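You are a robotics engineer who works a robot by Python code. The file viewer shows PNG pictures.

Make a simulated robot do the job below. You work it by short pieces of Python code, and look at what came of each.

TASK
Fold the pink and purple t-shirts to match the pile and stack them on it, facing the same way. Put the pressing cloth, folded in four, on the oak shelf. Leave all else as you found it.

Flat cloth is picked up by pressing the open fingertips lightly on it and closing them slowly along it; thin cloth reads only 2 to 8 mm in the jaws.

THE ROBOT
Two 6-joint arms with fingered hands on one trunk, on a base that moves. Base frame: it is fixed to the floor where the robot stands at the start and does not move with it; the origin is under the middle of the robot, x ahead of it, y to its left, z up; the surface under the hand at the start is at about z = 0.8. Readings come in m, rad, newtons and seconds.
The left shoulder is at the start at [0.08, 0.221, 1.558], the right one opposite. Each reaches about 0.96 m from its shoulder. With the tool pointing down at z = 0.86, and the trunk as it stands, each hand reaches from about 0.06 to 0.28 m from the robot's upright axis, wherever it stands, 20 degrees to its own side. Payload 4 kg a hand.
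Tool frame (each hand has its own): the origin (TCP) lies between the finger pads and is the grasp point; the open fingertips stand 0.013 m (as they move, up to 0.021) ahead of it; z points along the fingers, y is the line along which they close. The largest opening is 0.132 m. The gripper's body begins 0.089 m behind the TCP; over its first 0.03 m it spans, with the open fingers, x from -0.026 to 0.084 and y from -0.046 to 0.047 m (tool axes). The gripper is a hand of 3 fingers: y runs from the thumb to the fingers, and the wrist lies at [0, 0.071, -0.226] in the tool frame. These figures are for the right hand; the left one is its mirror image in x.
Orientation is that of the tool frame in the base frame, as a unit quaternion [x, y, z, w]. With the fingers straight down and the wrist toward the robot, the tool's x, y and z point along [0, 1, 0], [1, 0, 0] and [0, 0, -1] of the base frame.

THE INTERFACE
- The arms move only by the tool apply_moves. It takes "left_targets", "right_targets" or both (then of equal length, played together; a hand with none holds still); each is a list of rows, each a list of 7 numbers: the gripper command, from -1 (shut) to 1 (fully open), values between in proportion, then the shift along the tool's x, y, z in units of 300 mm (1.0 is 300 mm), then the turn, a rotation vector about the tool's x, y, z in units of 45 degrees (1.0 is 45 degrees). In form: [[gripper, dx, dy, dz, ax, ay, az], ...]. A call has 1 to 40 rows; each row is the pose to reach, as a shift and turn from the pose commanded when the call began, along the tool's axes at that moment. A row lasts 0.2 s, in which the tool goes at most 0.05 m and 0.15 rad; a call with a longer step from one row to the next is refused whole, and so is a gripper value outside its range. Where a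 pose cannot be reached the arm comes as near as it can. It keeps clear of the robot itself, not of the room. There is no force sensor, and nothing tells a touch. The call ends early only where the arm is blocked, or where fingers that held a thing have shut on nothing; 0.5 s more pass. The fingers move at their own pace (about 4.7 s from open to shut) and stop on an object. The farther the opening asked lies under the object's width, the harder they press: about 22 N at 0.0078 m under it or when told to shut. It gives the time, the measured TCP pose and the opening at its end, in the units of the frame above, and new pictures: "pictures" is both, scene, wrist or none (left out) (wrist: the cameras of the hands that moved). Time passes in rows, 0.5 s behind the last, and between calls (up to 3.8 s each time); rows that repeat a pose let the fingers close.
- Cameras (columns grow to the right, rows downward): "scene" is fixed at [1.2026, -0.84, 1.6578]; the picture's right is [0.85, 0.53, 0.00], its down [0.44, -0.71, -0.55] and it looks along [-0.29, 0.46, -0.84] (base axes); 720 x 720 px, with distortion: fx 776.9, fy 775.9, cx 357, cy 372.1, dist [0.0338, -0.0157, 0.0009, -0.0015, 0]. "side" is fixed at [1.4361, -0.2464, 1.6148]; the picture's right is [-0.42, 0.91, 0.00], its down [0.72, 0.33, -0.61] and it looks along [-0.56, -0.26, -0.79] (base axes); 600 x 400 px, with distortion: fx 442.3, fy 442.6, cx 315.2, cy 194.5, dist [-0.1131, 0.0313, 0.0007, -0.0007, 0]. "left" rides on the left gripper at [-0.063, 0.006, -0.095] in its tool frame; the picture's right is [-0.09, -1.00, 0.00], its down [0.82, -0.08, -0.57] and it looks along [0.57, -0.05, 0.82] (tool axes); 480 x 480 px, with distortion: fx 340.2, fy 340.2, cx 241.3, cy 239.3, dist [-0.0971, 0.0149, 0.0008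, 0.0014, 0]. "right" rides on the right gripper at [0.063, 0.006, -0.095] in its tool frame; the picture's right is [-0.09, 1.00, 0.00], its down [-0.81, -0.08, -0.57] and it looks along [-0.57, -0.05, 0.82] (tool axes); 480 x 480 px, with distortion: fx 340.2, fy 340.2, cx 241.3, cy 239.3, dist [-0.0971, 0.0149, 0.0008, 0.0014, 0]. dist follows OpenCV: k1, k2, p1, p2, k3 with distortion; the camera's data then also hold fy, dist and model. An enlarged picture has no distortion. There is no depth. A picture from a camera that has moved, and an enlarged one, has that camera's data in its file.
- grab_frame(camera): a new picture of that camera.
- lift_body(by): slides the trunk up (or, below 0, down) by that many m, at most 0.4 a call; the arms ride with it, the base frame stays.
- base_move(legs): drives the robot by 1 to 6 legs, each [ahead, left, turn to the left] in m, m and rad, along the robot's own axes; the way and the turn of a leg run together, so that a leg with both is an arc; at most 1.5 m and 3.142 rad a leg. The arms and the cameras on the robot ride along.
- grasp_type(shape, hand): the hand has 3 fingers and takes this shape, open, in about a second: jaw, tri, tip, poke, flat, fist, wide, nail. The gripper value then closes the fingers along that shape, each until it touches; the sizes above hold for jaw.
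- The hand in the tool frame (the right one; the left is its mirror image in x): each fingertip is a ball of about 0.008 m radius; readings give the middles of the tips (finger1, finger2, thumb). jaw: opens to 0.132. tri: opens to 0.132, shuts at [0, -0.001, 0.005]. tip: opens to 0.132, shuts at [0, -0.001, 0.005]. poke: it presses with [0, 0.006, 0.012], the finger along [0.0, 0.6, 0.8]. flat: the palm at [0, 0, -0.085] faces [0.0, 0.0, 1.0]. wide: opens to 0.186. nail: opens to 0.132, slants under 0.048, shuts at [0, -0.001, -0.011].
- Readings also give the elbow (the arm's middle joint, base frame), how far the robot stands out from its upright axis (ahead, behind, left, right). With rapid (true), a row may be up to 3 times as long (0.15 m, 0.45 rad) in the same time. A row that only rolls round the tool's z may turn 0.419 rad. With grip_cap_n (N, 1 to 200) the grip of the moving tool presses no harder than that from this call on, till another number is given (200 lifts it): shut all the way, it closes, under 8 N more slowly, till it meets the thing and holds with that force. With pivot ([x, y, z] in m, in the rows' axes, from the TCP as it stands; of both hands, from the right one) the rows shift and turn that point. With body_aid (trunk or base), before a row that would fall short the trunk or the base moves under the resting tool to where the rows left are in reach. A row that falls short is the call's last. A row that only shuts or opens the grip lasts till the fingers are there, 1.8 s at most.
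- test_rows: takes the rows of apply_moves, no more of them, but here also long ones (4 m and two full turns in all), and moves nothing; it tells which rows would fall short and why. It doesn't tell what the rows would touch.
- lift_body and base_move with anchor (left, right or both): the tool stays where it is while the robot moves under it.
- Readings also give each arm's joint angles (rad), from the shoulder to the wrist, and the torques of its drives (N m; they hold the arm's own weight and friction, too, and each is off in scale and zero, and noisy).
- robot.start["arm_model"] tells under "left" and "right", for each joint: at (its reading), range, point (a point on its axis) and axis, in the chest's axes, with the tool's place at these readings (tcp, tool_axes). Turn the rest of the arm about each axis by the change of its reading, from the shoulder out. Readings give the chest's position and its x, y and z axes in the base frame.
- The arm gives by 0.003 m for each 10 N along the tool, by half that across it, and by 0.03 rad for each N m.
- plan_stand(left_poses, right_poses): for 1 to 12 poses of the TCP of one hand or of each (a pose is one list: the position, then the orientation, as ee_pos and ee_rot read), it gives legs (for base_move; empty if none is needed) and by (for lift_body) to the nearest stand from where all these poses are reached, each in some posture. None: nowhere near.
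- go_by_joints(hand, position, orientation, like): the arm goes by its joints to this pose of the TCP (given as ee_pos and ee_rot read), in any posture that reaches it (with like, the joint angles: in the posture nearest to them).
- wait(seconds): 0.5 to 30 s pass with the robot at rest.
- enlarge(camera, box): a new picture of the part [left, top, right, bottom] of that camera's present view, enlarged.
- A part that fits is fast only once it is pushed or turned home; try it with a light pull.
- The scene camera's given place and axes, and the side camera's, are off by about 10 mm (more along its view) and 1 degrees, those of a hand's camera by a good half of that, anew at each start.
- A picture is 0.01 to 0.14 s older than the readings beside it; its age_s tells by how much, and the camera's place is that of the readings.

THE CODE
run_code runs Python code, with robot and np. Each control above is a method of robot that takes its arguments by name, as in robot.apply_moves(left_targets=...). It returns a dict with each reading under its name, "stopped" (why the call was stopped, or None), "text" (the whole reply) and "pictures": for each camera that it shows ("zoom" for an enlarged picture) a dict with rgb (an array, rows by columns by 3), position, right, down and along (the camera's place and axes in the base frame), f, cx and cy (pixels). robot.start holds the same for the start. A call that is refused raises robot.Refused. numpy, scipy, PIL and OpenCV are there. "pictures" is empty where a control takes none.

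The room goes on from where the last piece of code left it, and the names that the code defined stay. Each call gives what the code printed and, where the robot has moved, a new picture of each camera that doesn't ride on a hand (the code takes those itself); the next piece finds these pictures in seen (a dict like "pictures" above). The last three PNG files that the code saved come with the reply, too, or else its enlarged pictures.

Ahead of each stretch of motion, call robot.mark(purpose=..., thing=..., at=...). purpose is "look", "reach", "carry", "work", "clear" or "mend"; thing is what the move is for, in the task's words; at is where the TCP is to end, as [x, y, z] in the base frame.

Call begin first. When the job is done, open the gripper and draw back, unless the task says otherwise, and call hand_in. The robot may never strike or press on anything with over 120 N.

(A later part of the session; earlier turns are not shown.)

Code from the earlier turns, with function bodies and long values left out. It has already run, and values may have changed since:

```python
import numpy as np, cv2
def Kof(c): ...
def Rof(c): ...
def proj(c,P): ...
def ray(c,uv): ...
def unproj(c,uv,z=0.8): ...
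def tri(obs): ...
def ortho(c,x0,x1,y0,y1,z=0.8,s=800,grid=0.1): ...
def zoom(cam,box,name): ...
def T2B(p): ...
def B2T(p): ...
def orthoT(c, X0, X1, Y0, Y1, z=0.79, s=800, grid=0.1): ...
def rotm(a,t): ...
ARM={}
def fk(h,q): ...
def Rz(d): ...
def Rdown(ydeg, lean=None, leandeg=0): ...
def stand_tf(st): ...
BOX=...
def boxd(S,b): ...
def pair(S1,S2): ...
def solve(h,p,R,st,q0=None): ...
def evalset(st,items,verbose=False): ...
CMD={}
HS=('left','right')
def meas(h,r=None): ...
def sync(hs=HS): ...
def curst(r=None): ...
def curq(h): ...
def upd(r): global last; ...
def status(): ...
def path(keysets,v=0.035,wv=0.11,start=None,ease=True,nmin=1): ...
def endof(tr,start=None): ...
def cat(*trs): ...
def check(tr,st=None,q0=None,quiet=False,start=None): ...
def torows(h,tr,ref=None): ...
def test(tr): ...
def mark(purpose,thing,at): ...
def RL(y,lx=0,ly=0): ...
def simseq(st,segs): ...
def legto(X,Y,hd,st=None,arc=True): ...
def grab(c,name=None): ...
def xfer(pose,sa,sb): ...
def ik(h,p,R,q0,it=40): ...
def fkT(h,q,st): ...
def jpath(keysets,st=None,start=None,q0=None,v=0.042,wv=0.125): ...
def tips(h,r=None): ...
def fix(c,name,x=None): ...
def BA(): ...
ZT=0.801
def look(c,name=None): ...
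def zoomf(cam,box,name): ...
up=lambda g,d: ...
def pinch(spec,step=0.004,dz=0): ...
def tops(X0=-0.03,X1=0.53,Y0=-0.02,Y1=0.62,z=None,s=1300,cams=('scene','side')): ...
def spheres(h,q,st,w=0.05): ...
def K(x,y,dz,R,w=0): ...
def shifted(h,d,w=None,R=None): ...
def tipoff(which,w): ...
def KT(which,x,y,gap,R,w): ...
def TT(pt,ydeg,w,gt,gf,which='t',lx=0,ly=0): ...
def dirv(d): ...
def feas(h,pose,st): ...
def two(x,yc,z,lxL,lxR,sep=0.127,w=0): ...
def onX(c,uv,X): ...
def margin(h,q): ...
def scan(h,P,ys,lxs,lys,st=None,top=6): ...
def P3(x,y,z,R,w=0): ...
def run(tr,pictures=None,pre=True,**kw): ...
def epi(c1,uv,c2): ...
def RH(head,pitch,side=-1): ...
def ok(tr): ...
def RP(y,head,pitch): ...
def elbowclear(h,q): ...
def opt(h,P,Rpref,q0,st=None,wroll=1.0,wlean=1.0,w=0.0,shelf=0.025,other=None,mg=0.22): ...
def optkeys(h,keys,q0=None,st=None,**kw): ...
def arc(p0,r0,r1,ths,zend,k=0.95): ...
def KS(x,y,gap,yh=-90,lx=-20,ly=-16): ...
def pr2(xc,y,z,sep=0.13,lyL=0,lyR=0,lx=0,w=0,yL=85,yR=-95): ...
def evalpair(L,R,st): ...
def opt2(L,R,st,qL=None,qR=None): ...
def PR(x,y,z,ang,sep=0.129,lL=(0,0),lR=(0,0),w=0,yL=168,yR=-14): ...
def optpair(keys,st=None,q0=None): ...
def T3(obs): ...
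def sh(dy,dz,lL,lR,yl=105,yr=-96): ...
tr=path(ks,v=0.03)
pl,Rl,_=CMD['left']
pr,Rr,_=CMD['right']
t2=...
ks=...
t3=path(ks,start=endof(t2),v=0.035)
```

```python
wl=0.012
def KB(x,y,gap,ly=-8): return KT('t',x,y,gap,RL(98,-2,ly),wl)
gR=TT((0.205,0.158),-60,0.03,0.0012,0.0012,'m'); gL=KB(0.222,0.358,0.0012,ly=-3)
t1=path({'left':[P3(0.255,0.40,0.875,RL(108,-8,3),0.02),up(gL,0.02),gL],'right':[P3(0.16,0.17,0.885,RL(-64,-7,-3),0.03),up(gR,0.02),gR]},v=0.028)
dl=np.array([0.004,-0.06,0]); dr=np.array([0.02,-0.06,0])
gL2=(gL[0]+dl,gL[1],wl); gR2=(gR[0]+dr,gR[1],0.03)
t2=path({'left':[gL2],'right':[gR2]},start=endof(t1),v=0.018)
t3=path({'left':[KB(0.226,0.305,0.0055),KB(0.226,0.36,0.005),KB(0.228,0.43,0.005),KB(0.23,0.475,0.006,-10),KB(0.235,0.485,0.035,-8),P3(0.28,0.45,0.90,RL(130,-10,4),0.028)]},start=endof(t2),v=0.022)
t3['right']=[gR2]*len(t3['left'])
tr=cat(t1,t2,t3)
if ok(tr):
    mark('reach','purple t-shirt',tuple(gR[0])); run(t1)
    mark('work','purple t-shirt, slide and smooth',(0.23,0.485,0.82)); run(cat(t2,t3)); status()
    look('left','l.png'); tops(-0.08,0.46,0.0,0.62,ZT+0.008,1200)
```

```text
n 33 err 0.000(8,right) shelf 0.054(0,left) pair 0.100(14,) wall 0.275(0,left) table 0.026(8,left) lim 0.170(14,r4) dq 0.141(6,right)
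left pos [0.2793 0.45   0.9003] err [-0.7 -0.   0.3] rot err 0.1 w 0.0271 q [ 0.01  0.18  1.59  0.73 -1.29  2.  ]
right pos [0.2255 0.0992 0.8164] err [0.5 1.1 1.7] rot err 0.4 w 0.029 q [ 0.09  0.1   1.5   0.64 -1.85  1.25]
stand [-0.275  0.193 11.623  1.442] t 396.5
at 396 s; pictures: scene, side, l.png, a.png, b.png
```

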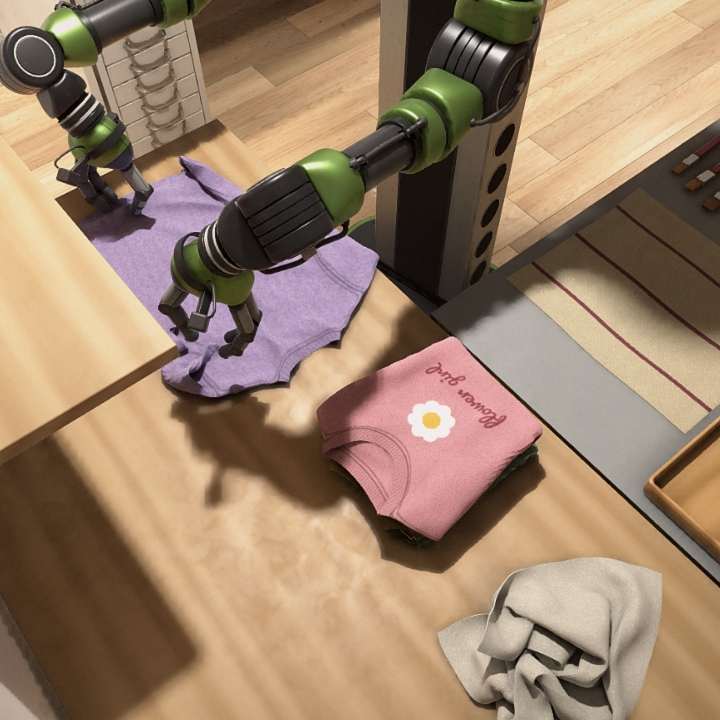

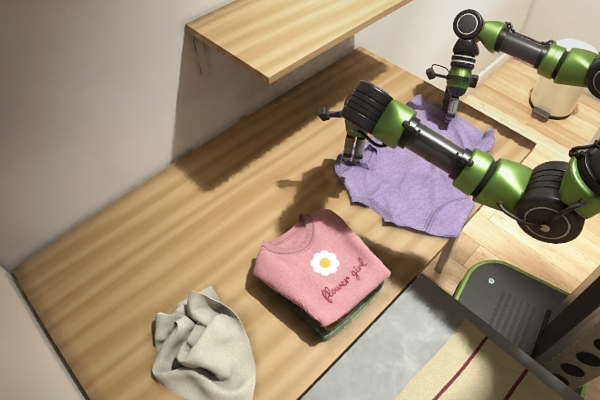

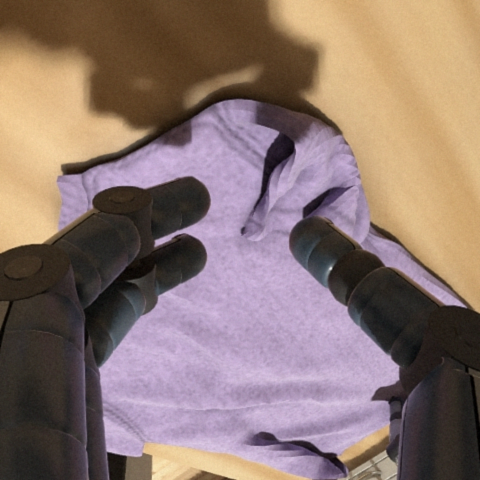

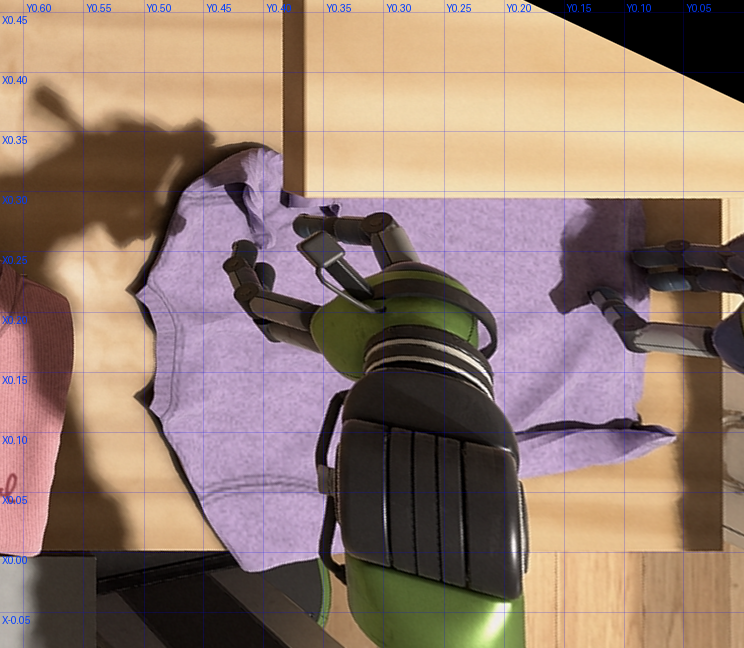

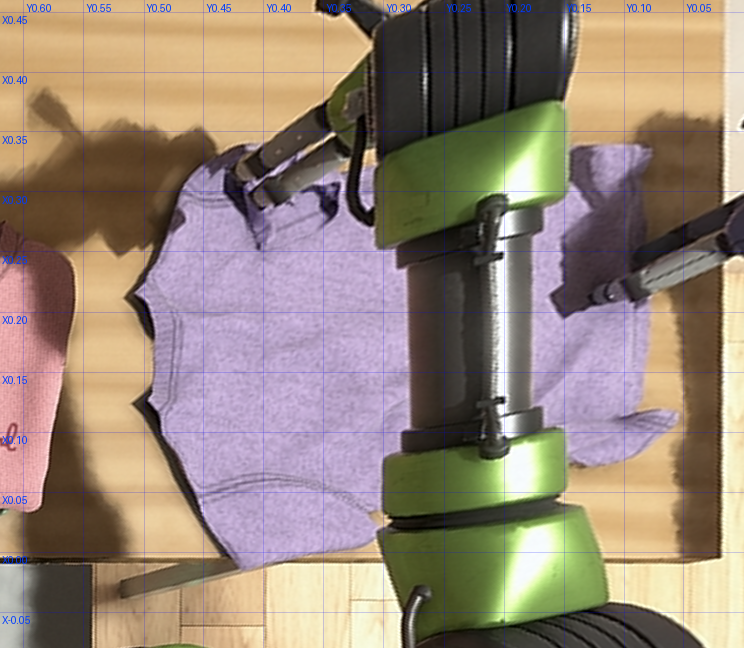

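```python
za=zoomf('left',[200,80,400,280],'z1.png'); zb=zoomf('scene',[140,320,240,420],'z2.png'); zc=zoomf('side',[325,130,395,190],'z3.png')
st=curst()
for P,R in [((0.445,0.42,0.845),RL(120,-35,0)),((0.43,0.42,0.86),RL(110,-35,0)),((0.26,0.42,0.96),RL(120,-20,0)),((0.12,0.41,0.83),RL(120,-25,0))]: print('L',P,feas('left',(P,R),st))
for P,R in [((0.325,0.095,0.817),RL(-50,-16,-16)),((0.36,0.095,0.83),RL(-55,-30,-16)),((0.28,0.095,0.87),RL(-50,-25,-16)),((0.24,0.095,0.83),RL(-50,-30,-10))]:
    q,e=solve('right',np.array(P),R,st); print('R',P,feas('right',(P,R),st),boxd(spheres('right',q,st,0.03),BOX['shelf']).round(3))
```

```text
L (0.445, 0.42, 0.845) 0.79/2
L (0.43, 0.42, 0.86) 0.94/2
L (0.26, 0.42, 0.96) 0.67/4
L (0.12, 0.41, 0.83) 0.69/2
R (0.325, 0.095, 0.817) 0.26/4 0.045
R (0.36, 0.095, 0.83) 0.47/4 0.059
R (0.28, 0.095, 0.87) 0.24/4 0.084
R (0.24, 0.095, 0.83) 0.44/4 0.152
at 396 s; pictures: z1.png, z2.png, z3.png
```

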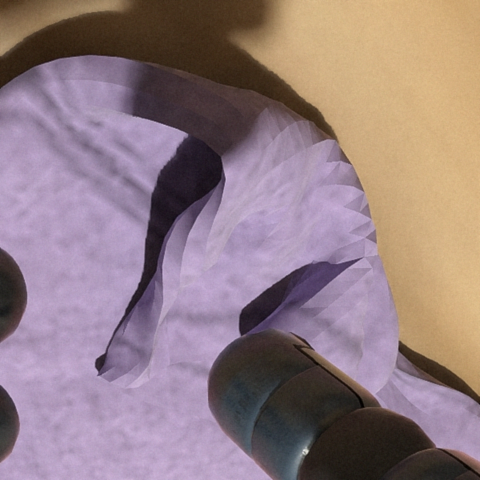

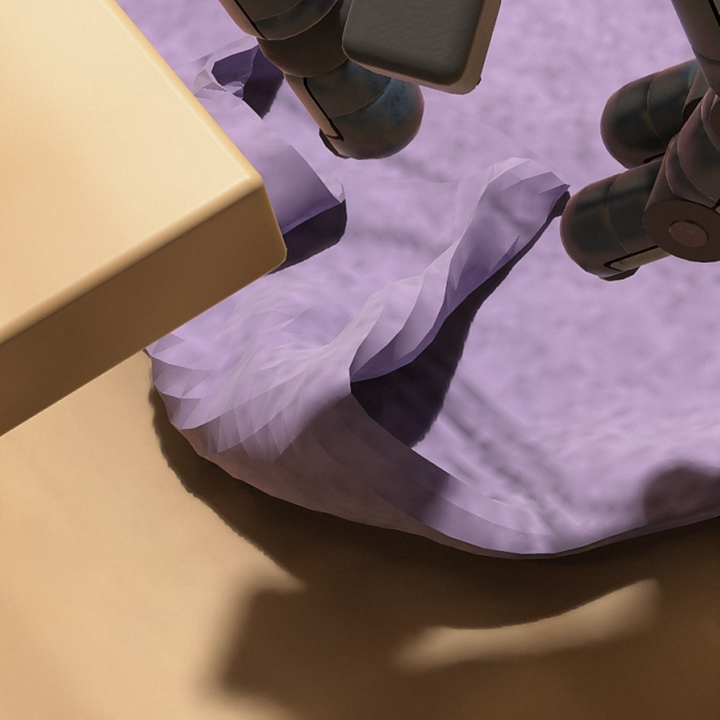

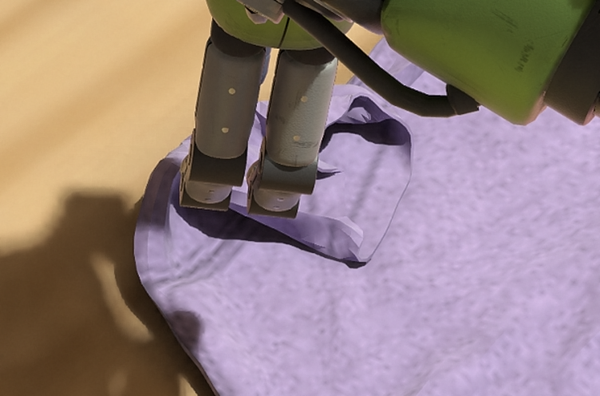

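```python
print('cuff corner',T3([(za,(100,372)),(zb,(568,187))]))
gL=TT((0.275,0.381),98,0.03,0.0042,0.0048,'t',lx=-5)
gR=TT((0.310,0.107),-48,0.03,0.001,0.001,'t',lx=-11,ly=-10)
st=curst(); q,e=solve('right',gR[0],gR[1],st); print(feas('right',gR,st),boxd(spheres('right',q,st,0.03),BOX['shelf']).round(3))
pr,Rr,_=CMD['right']
tr=path({'left':[P3(0.277,0.425,0.875,RL(112,-8,2),0.03),up(gL,0.03),up(gL,0.012),gL],
         'right':[(pr+np.array([0.004,0,0.018]),RL(-60,-4,-5),0.03),P3(0.28,0.095,0.848,RL(-54,-14,-12),0.03),(gR[0]+np.array([-0.002,0,0.018]),RL(-49,-15,-12),0.03),gR]},v=0.025)
if ok(tr):
    mark('reach','purple t-shirt, far cuff and hem corner',tuple(gR[0])); run(tr); status()
    look('left','l0.png')
    run(pinch({'left':-0.7,'right':-0.7}),grip_cap_n=16); status()
    look('left','l.png'); look('right','r.png')
```

```text
cuff corner ([0.2559, 0.4116, 0.8199], [0.0005, 0.0005])
0.25/4 0.028
n 11 err 0.000(0,right) shelf 0.024(8,right) pair 0.199(6,) wall 0.252(10,right) table 0.024(10,right) lim 0.157(3,r4) dq 0.105(7,right)
left pos [0.2703 0.4034 0.8193] err [-1.2 -0.1  0.8] rot err 0.3 w 0.0286 q [-0.14  0.3   1.25  0.64 -1.44  1.56]
right pos [0.3242 0.0906 0.8182] err [-0.2  1.1  2.3] rot err 0.5 w 0.0292 q [ 0.16  0.25  1.29  0.62 -1.77  0.82]
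stand [-0.275  0.193 11.623  1.443] t 399.1
left pos [0.2722 0.3944 0.8184] err [-0.5 -0.1 -0.1] rot err 0.3 w 0.0061 q [-0.15  0.3   1.24  0.64 -1.42  1.58]
right pos [0.3185 0.0966 0.8161] err [0.2 0.3 0.2] rot err 0.3 w 0.0046 q [ 0.15  0.23  1.31  0.62 -1.76  0.84]
stand [-0.275  0.193 11.623  1.442] t 401.4
at 401 s; pictures: scene, side, l0.png, l.png, r.png
```

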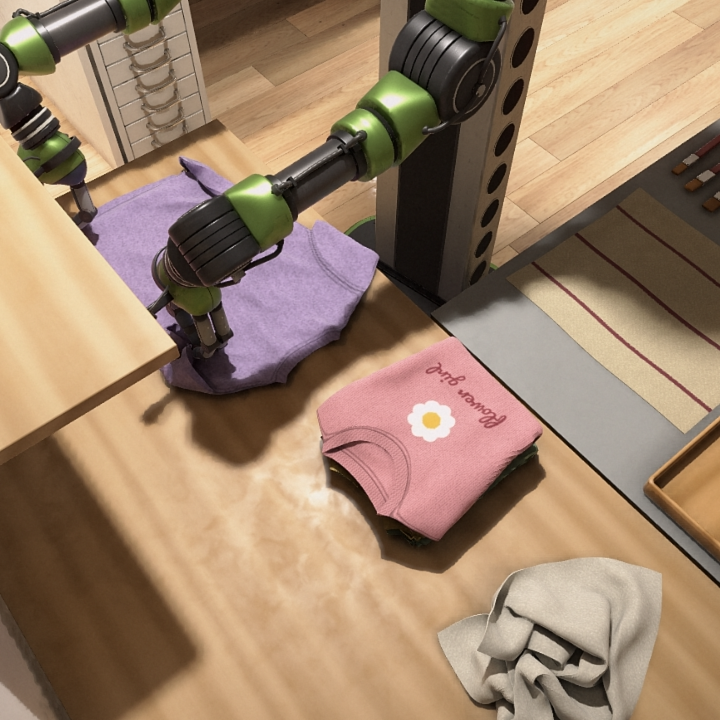

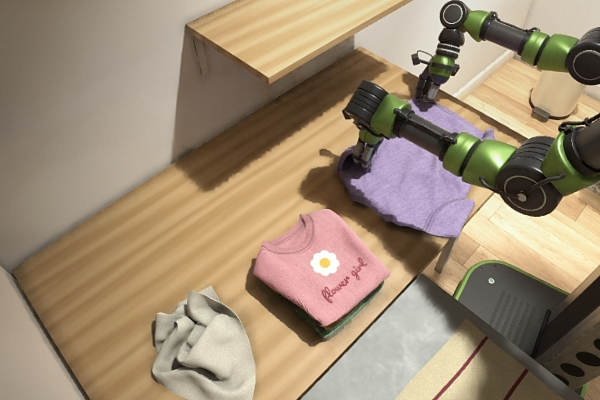

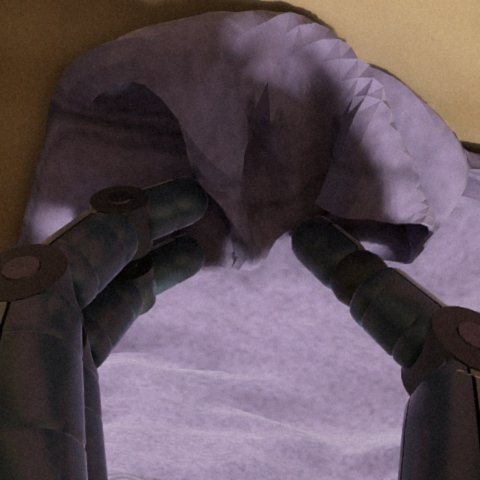

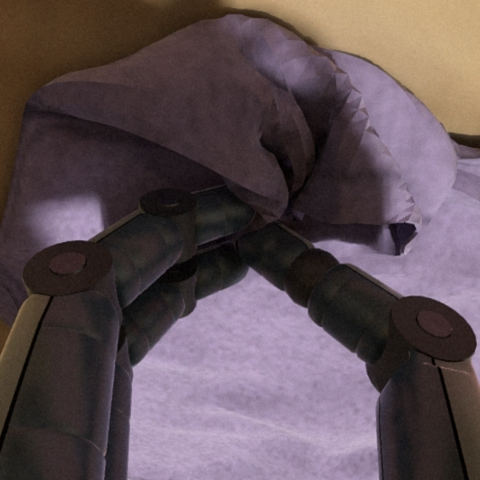

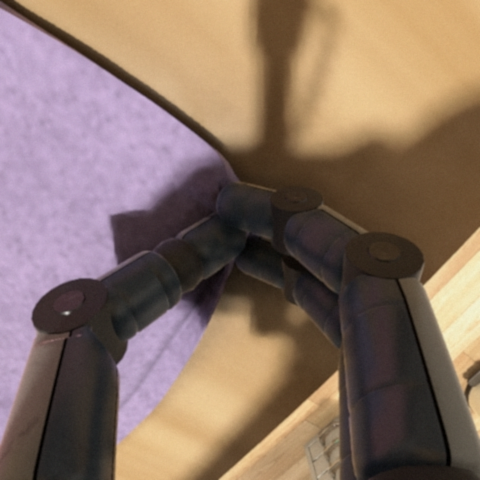

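```python
ks=optpair([(P3(0.275,0.40,0.875,RL(100,-8,0)),P3(0.305,0.095,0.848,RL(-48,-16,-12))),(P3(0.258,0.41,0.955,RL(110,-16,0)),P3(0.268,0.093,0.868,RL(-45,-24,-10)))])
tr=path(ks,v=0.024)
if ok(tr):
    mark('work','purple t-shirt, fold the far side in',(0.11,0.405,0.83)); run(tr); status()
    look('left','l.png'); zoomf('scene',[50,130,400,480],'z1.png'); zoomf('side',[310,70,520,260],'z2.png')
```

```text
dev ['0/2', '0/0'] [-0.08  0.13  1.81  0.71 -1.49  1.81] [ 0.17 -0.02  1.74  0.66 -1.79  0.79]
n 8 err 0.000(7,left) shelf 0.031(0,right) pair 0.198(0,) wall 0.260(0,right) table 0.028(0,right) lim 0.211(4,r4) dq 0.106(4,left)
left pos [0.2579 0.41   0.9551] err [-0.1  0.   0.1] rot err 0.4 w 0.0059 q [-0.08  0.13  1.82  0.71 -1.5   1.82]
right pos [0.2682 0.0934 0.868 ] err [ 0.2  0.4 -0. ] rot err 0.2 w 0.0 q [ 0.17 -0.01  1.74  0.66 -1.79  0.8 ]
stand [-0.275  0.193 11.623  1.442] t 403.7
at 404 s; pictures: scene, side, l.png, z1.png, z2.png
```

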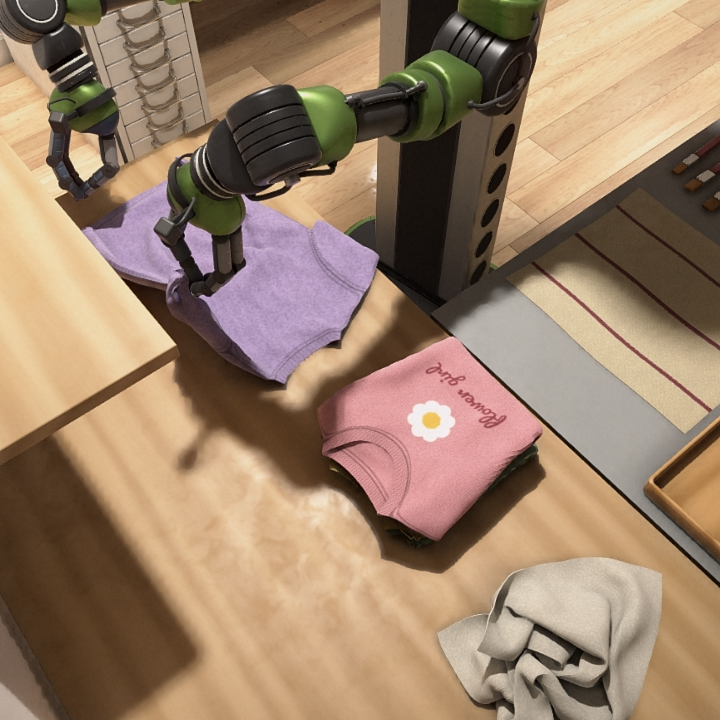

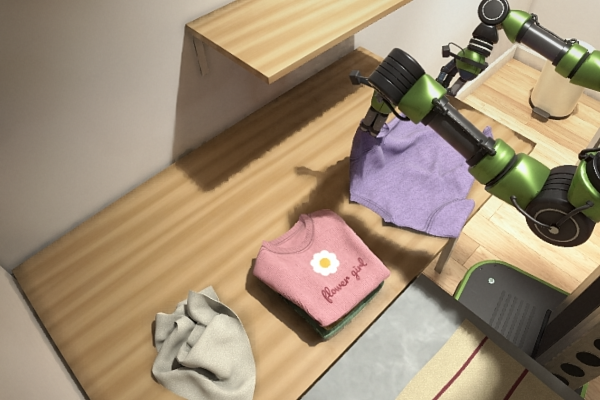

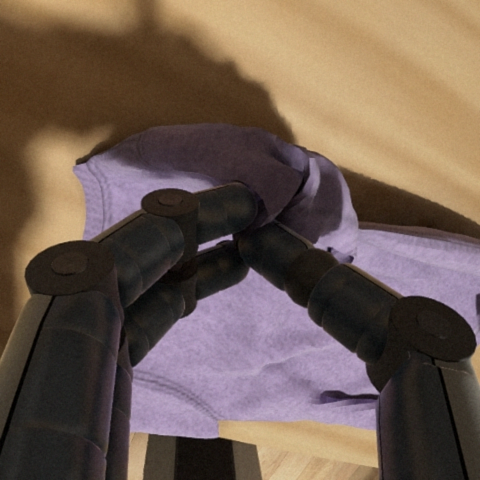

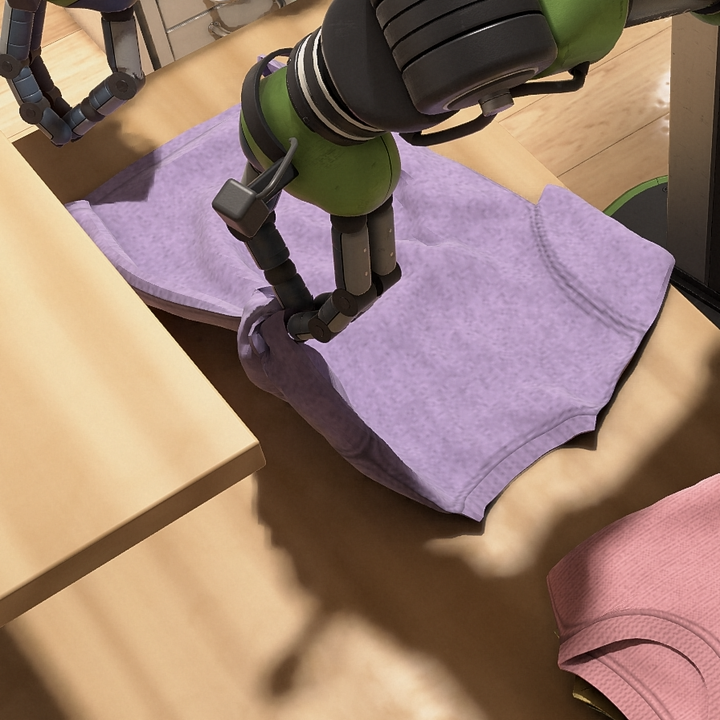

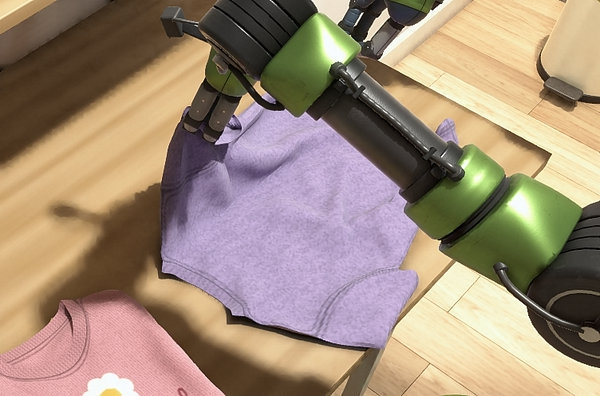

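```python
r=look('right','r.png'); s=zoomf('scene',[60,180,160,280],'z1.png')
orthoT(r,0.18,0.40,0.02,0.24,z=ZT+0.006,s=2800,grid=0.05).save('c.png')
```

```text
at 405 s; pictures: r.png, z1.png, c.png
```

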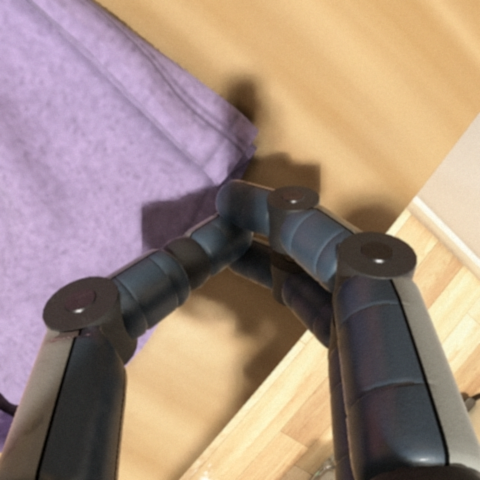

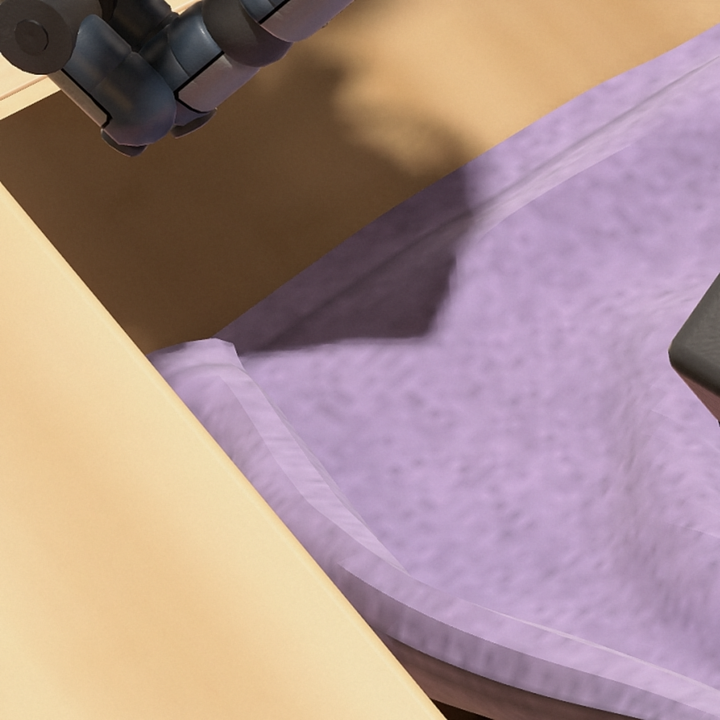

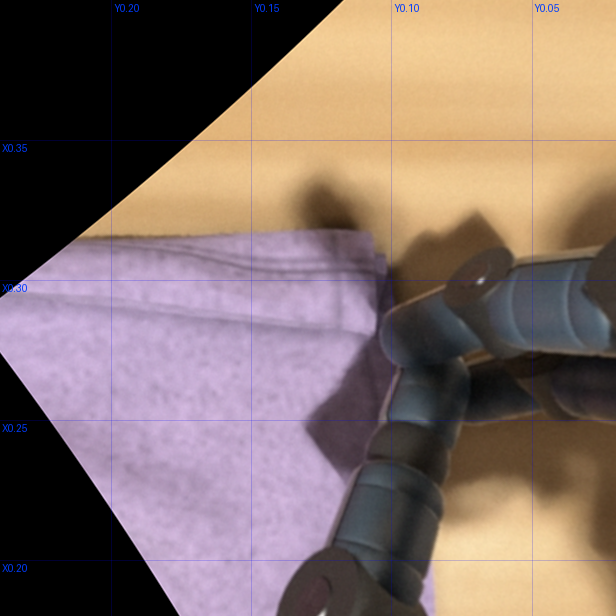

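```python
st0=curst()
for cz in (1.442,1.50,1.54):
    st=(*st0[:3],cz); out=[]
    for y,ly in ((-15,0),(-25,0),(-25,-6),(-35,-6),(160,0),(150,0)):
        g=TT((0.309,0.128),y,0.028,0.004,0.004,'f' if y<90 else 't',ly=ly); q,e=solve('right',g[0],g[1],st)
        out.append('%d:%s s%d'%(y,feas('right',g,st),1000*boxd(spheres('right',q,st,0.03),BOX['shelf'])))
    print(cz,out, feas('left',P3(0.11,0.405,0.83,RL(110,-10,0)),st))
```

```text
1.442 ['-15:X4 s18', '-25:0.00/4 s9', '-25:0.02/4 s12', '-35:0.09/4 s15', '160:0.73/5 s95', '150:0.79/4 s89'] 0.65/4
1.5 ['-15:0.15/4 s8', '-25:0.19/4 s8', '-25:0.20/4 s12', '-35:0.26/4 s15', '160:0.83/5 s95', '150:0.94/4 s89'] 0.78/4
1.54 ['-15:0.32/2 s0', '-25:0.41/4 s4', '-25:0.37/4 s12', '-35:0.42/4 s15', '160:0.92/5 s95', '150:1.04/2 s89'] 0.86/4
at 405 s; pictures: none, as the robot has not moved
```

```python
gR=TT((0.309,0.128),170,0.028,0.0038,0.0036,'t')
tr=jpath({'right':[(gR[0]+np.array([-0.004,0,0.05]),RL(168,-3,0),0.028)]},wv=0.14,v=0.045)
P=np.array([t[0] for t in tr['right']]); print(P.min(0).round(3),P.max(0).round(3))
if ok(tr):
    mark('mend','purple t-shirt, far hem corner',tuple(gR[0])); run(tr); status()
    r=look('right','r.png'); orthoT(r,0.18,0.40,0.02,0.24,z=ZT+0.008,s=2800,grid=0.05).save('c.png')
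```

```text
[0.271 0.094 0.864] [0.325 0.198 0.902]
n 30 err 0.000(29,right) shelf 0.057(0,left) pair 0.130(18,) wall 0.271(8,right) table 0.062(18,right) lim 0.226(0,r4) dq 0.126(2,right)
right hand would fall short: row 25, 26, 27, 28, 29, 30 (row 25: joint 6 at its end (1 is at the shoulder); short by 0.001 m and 1.082 rad; another posture of the arm reaches the last pose; with body_aid the robot looks for a place from which the rows are in reach)
right fingertips at the last pose, as now bent (base frame): [[0.469, -0.356, 0.863], [0.489, -0.369, 0.863], [0.476, -0.366, 0.867]]
at 405 s; pictures: scene, side
```

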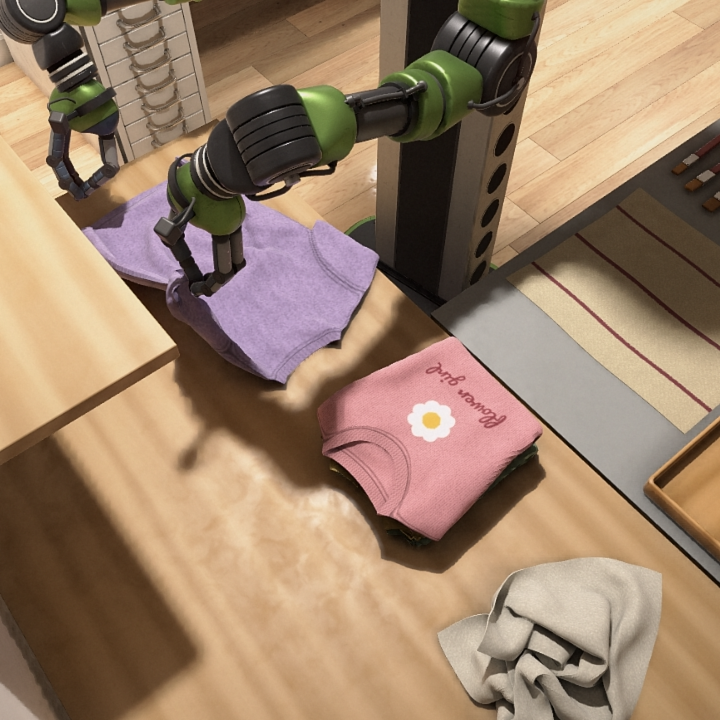

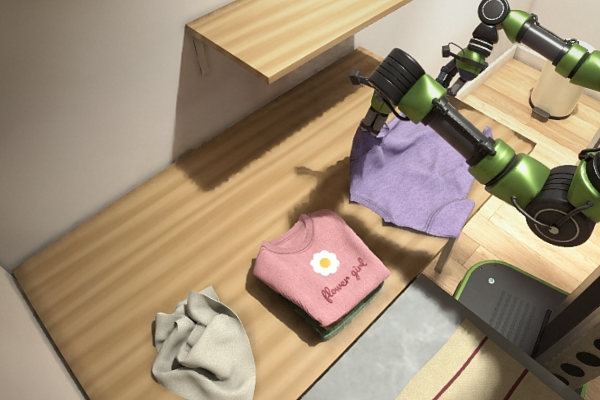

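```python
print(ARM['right']['rng'].round(2).tolist(), ARM['left']['rng'].round(2).tolist())
q=curq('right')
for i,t in enumerate(tr['right']):
    q,e=solve('right',t[0],t[1],curst(),q)
    if i%5==4: print(i,q.round(2))
```

```text
[[-1.87, 1.87], [-1.15, 2.16], [0.03, 2.57], [-2.86, 2.86], [-2.01, 2.01], [-3.0, 3.0]] [[-1.87, 1.87], [-1.15, 2.16], [0.03, 2.57], [-2.86, 2.86], [-2.01, 2.01], [-3.0, 3.0]]
4 [ 0.12 -0.01  1.73  0.49 -1.68  0.29]
9 [ 0.05 -0.01  1.73  0.28 -1.56 -0.31]
14 [-0.02  0.    1.73  0.09 -1.44 -0.9 ]
19 [-0.09  0.01  1.72 -0.11 -1.33 -1.47]
24 [-0.15  0.01  1.72 -0.29 -1.21 -2.02]
29 [-0.2   0.02  1.72 -0.44 -1.13 -2.46]
at 405 s; pictures: none, as the robot has not moved
```

```python
mark('mend','purple t-shirt, far hem corner',tuple(gR[0]))
run({'right':tr['right'][:18]}); run({'right':tr['right'][18:]}); status()
r=look('right','r.png'); orthoT(r,0.18,0.40,0.02,0.24,z=ZT+0.008,s=2800,grid=0.05).save('c.png')
```

```text
STOPPED stopped in row 1 (right hand): the held thing left the tool; the commanded pose is now the measured one
nts allow a turn about the tool's z of: [1.92, -3.84]
trunk travel left (down, up): [-0.695, 0.145]
robot x, y, heading: [0.7255, 0.1396, -1.717]
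stands out: [0.62, 0.29, 0.3, 0.34]
chest position: [0.7276, 0.1403, 1.4425]
chest axes: [[-0.1492, -0.9888, -0.002], [0.9888, -0.1492, 0.0002], [-0.0005, -0.0019, 1.0]]
stopped in row 1 (right hand): the held thing left the tool; the commanded pose is now the measured one
Traceback (most recent call last):
  File "code171", line 2, in <module>
    run({'right':tr['right'][:18]}); run({'right':tr['right'][18:]}); status()
    ~~~^^^^^^^^^^^^^^^^^^^^^^^^^^^^
  File "code70", line 15, in run
    if r.get('stopped') or 'out of reach' in r['text']: print(r['text'][800:1500]); raise RuntimeError('stopped')
                                                                                    ^^^^^^^^^^^^^^^^^^^^^^^^^^^^^
RuntimeError: stopped
at 405 s; pictures: scene, side
```

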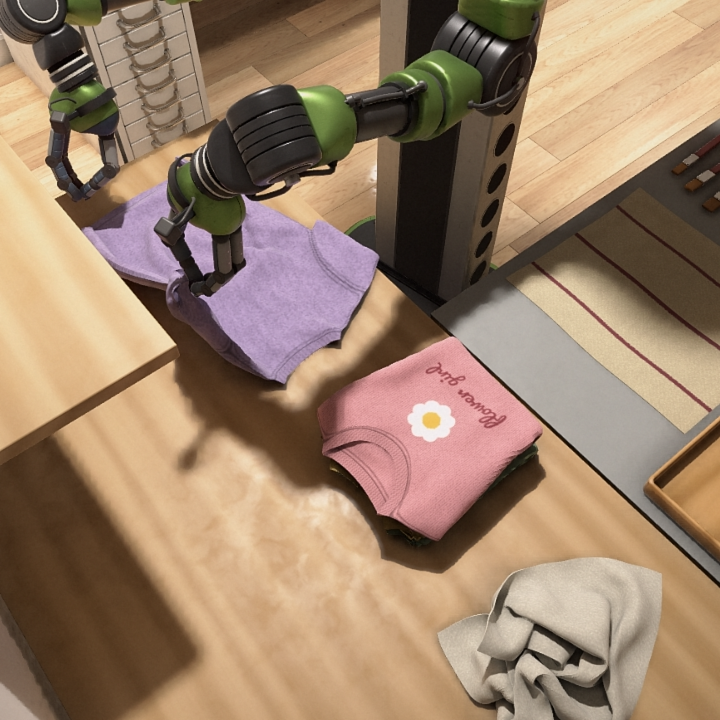

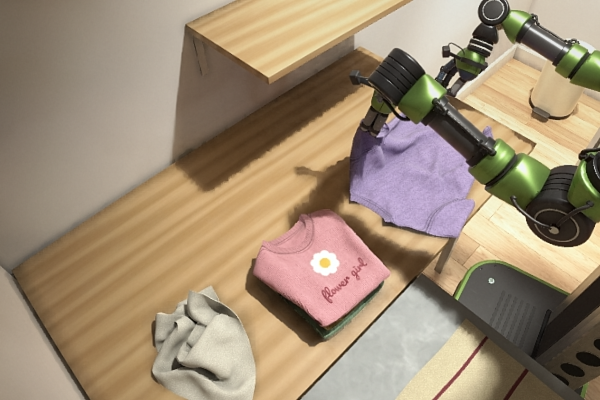

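```python
sync(); CMD['left']=(*CMD['left'][:2],0); CMD['right']=(*CMD['right'][:2],0.004)
tr=jpath({'right':[(gR[0]+np.array([-0.004,0,0.05]),RL(168,-3,0),0.028)]},wv=0.14,v=0.045)
check(tr)
run({'right':tr['right'][:18]}); run({'right':tr['right'][18:]}); status()
r=look('right','r.png'); orthoT(r,0.18,0.40,0.02,0.24,z=ZT+0.008,s=2800,grid=0.05).save('c.png')
```

```text
n 30 err 0.000(0,right) shelf 0.057(0,left) pair 0.128(18,) wall 0.271(8,right) table 0.062(18,right) lim 0.230(0,r4) dq 0.125(2,right)
left pos [0.2575 0.4101 0.9553] err [ 0.   0.2 -0.1] rot err 0.1 w 0.0059 q [-0.08  0.13  1.82  0.71 -1.5   1.82]
right pos [0.2833 0.1319 0.8672] err [-0.2  0.1  0. ] rot err 0.3 w 0.0267 q [-0.2   0.02  1.73 -0.44 -1.13 -2.46]
stand [-0.275  0.193 11.623  1.442] t 412.3
at 412 s; pictures: scene, side, r.png, c.png
```

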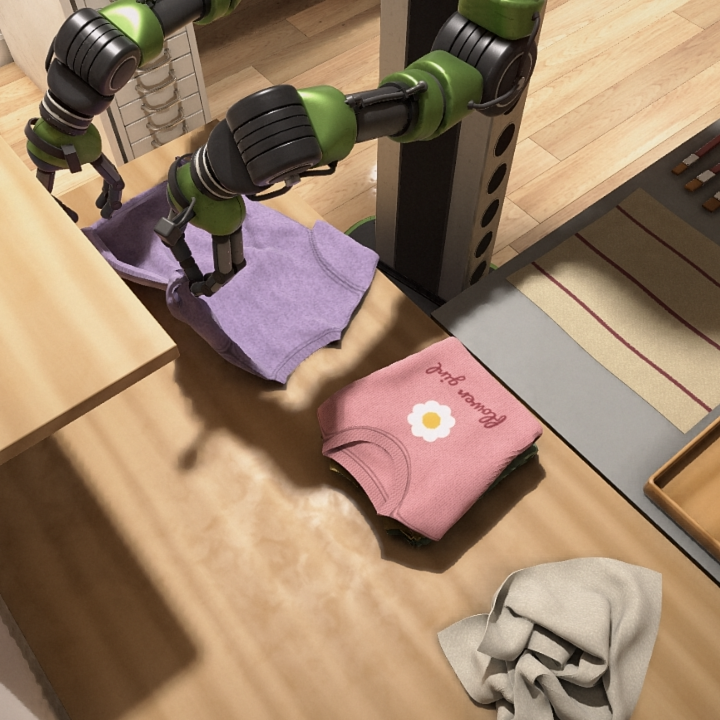

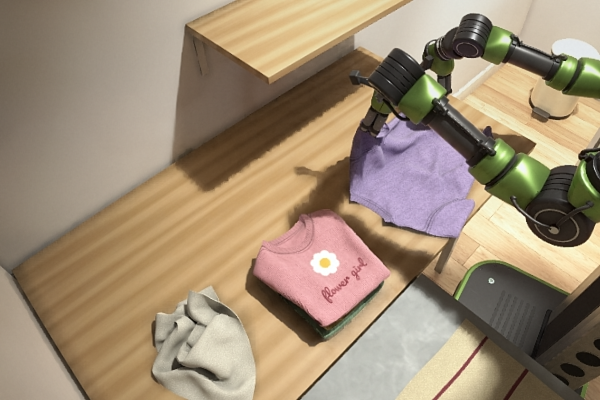

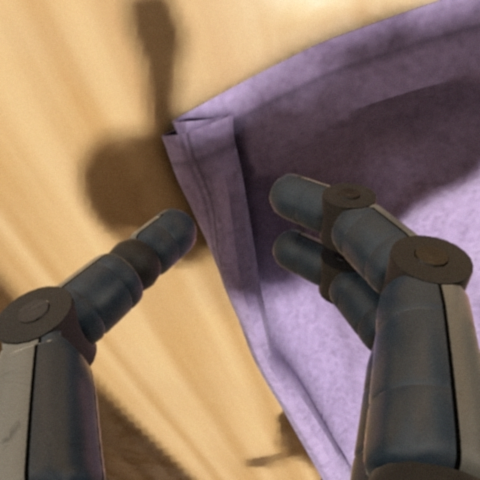

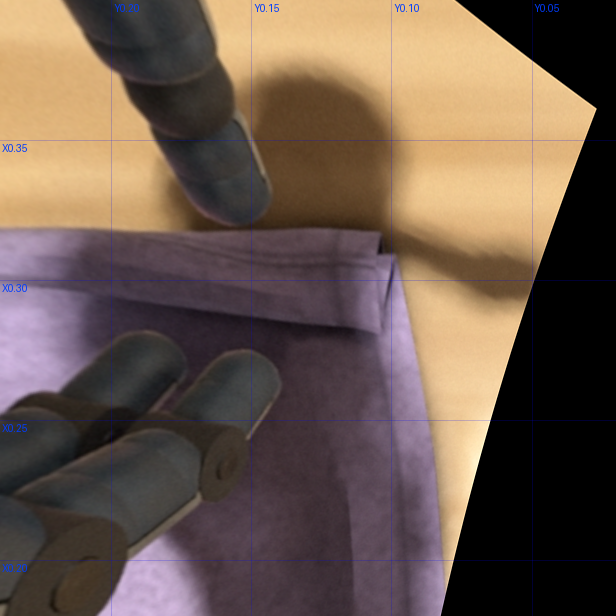

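```python
gR=TT((0.330,0.125),172,0.042,0.0015,0.003,'t')
tr=path({'right':[up(gR,0.02),gR]},v=0.018,nmin=5)
if ok(tr):
    run(tr); status()
    run(pinch({'right':-0.1}),grip_cap_n=18); status()
    look('right','r.png')
```

```text
n 6 err 0.000(0,right) shelf 0.057(0,left) pair 0.165(5,) wall 0.257(4,right) table 0.027(5,right) lim 0.427(3,r5) dq 0.068(2,right)
left pos [0.2575 0.4101 0.9553] err [ 0.   0.2 -0.1] rot err 0.1 w 0.0059 q [-0.08  0.13  1.82  0.71 -1.5   1.82]
right pos [0.3014 0.1294 0.8159] err [-0.1  0.4  0.2] rot err 0.1 w 0.0428 q [-0.15  0.11  1.49 -0.34 -1.03 -2.56]
stand [-0.275  0.193 11.623  1.442] t 414.2
left pos [0.2575 0.4101 0.9553] err [ 0.   0.2 -0.1] rot err 0.1 w 0.0059 q [-0.08  0.13  1.82  0.71 -1.5   1.82]
right pos [0.3034 0.1289 0.8163] err [0.  0.2 0.6] rot err 0.1 w 0.0101 q [-0.15  0.11  1.48 -0.34 -1.03 -2.56]
stand [-0.275  0.193 11.623  1.442] t 417.2
at 417 s; pictures: scene, side, r.png
```

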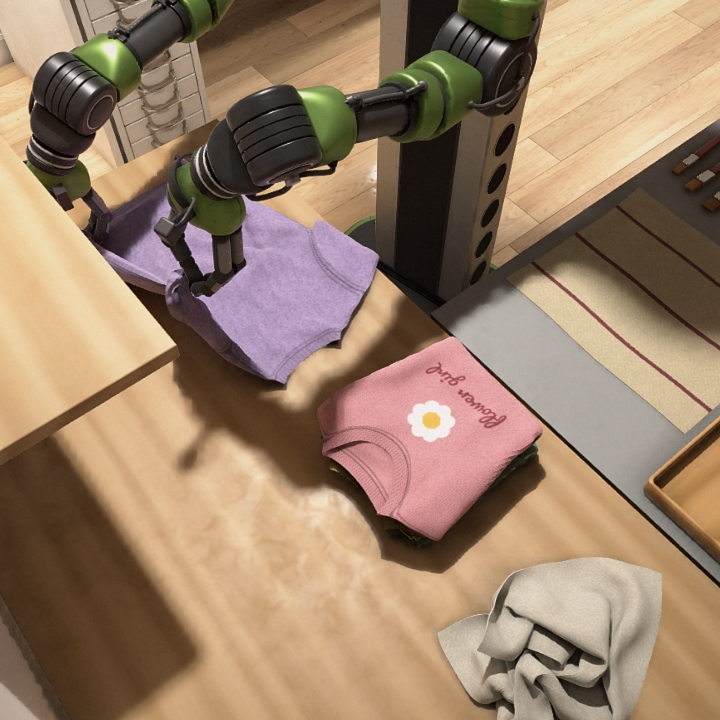

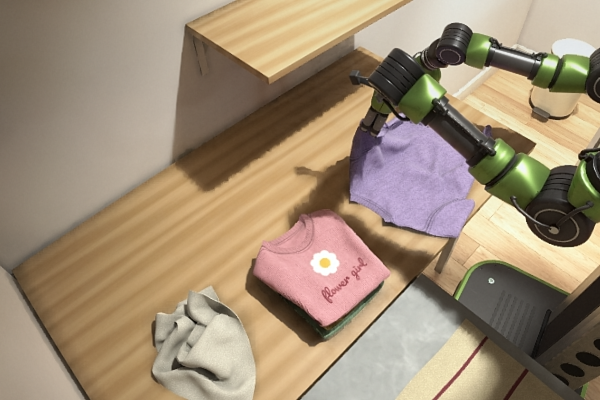

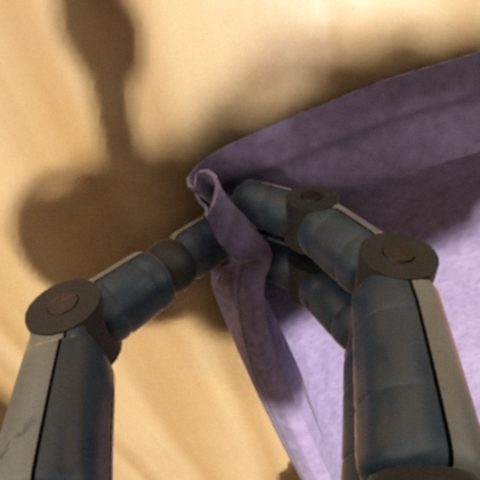

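```python
ks=optpair([(P3(0.245,0.41,0.945,RL(112,-17,0)),P3(0.285,0.121,0.848,RL(170,-8,0))),(P3(0.19,0.407,0.893,RL(120,-17,0)),P3(0.255,0.116,0.852,RL(168,-16,0))),(P3(0.118,0.402,0.833,RL(128,-20,0)),P3(0.222,0.113,0.829,RL(166,-24,0)))])
tr=path(ks,v=0.024)
if ok(tr):
    mark('work','purple t-shirt, fold the far side in',(0.118,0.402,0.833)); run(tr); status()
    look('left','l.png'); tops(-0.06,0.40,0.0,0.58,ZT+0.008,1250)
```

```text
dev ['0/0', '0/0', '0/0'] [-0.07 -0.36  1.9   0.8  -0.95  1.72] [-0.35 -0.31  1.79 -0.99 -0.79 -1.83]
n 11 err 0.000(10,left) shelf 0.060(0,left) pair 0.170(0,) wall 0.267(0,right) table 0.021(10,right) lim 0.454(0,r5) dq 0.113(1,right)
left pos [0.1177 0.402  0.8331] err [-0.3  0.   0.1] rot err 0.2 w 0.0046 q [-0.08 -0.36  1.9   0.79 -0.95  1.73]
right pos [0.2218 0.1131 0.8293] err [-0.2  0.1  0.3] rot err 0.3 w 0.0092 q [-0.34 -0.3   1.8  -0.98 -0.78 -1.85]
stand [-0.275  0.193 11.623  1.442] t 420.0
at 421 s; pictures: scene, side, l.png, a.png, b.png
```

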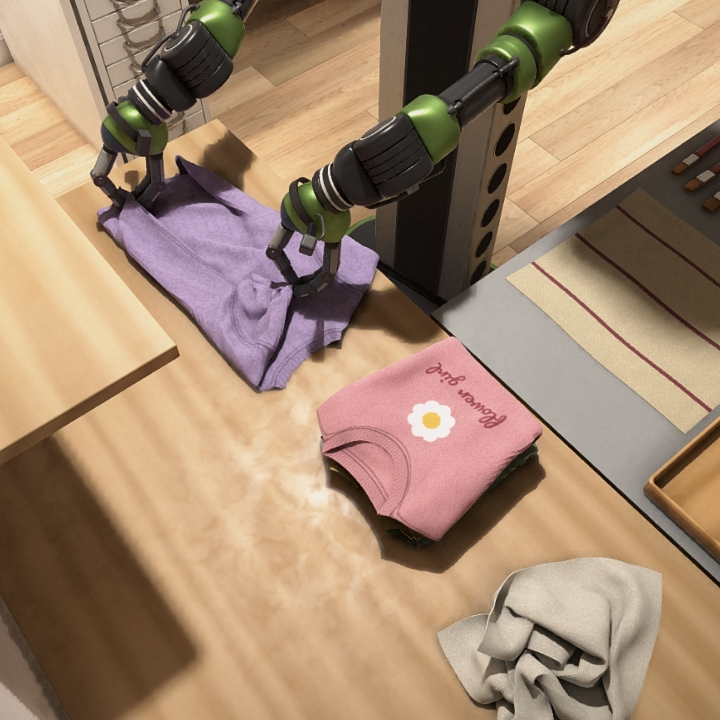

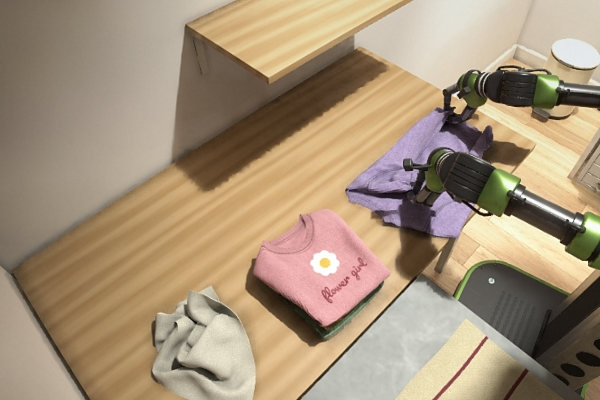

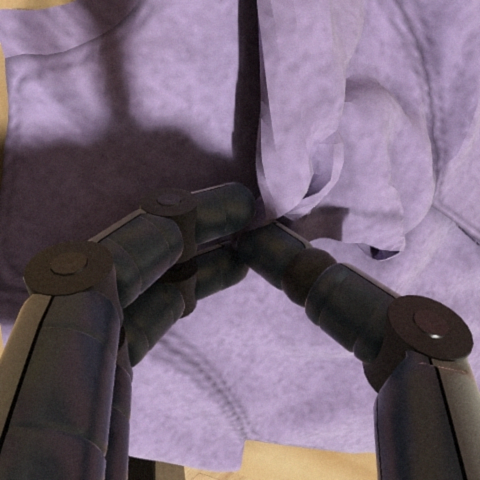

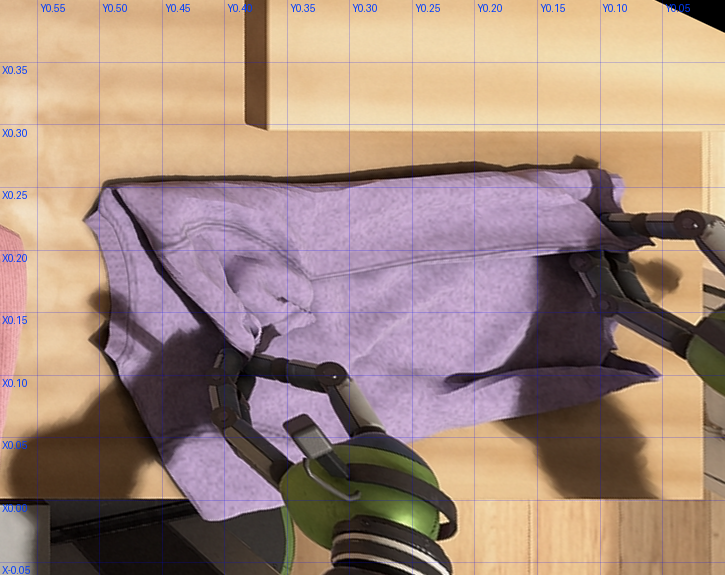

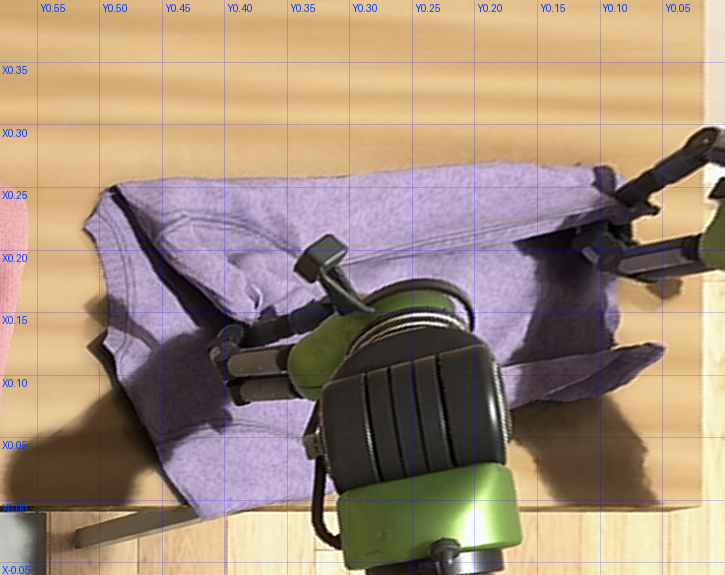

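```python
pl,Rl,_=CMD['left']; pr,Rr,_=CMD['right']
t2=path({'left':[(pl+np.array([-0.006,0.008,0.002]),Rl,0.022)],'right':[(pr+np.array([-0.013,0.002,0.004]),Rr,0.03)]},nmin=6,ease=False)
ks=optpair([((pl+np.array([-0.022,0.012,0.025]),Rl,0.026),(pr+np.array([-0.04,0.002,0.022]),Rr,0.032)),
            (P3(0.05,0.40,0.875,RL(155,-8,2),0.03),P3(0.14,0.11,0.88,RL(160,-10,0),0.036)),
            (P3(0.015,0.385,0.87,RL(165,0,2),0.032),P3(0.095,0.11,0.875,RL(160,0,0),0.04))])
t3=path(ks,start=endof(t2),v=0.03)
if ok(cat(t2,t3)):
    mark('clear','purple t-shirt',tuple(ks['right'][0][0])); run(t2)
    mark('reach','purple t-shirt, near cuff and hem corner',(0.09,0.10,0.816)); run(t3); status()
    l=look('left','l.png'); r=look('right','r.png'); tops(-0.06,0.40,0.0,0.58,ZT+0.008,1250,cams=('scene',))
```

```text
dev ['0/0', '0/0', '3/0'] [-0.21 -0.53  2.19  0.31 -0.98  2.78] [-0.45 -0.41  2.14 -0.59 -1.35 -2.12]
n 16 err 0.000(6,right) shelf 0.206(0,right) pair 0.182(0,) wall 0.363(0,right) table 0.022(0,right) lim 0.220(15,l5) dq 0.163(12,left)
left pos [0.0146 0.3852 0.8704] err [-0.4  0.2  0.4] rot err 0.3 w 0.0307 q [-0.21 -0.53  2.19  0.31 -0.98  2.78]
right pos [0.095  0.1104 0.8754] err [-0.   0.4  0.4] rot err 0.1 w 0.0376 q [-0.45 -0.4   2.13 -0.59 -1.35 -2.13]
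stand [-0.275  0.193 11.623  1.442] t 425.6
at 426 s; pictures: scene, side, l.png, r.png, a.png
```

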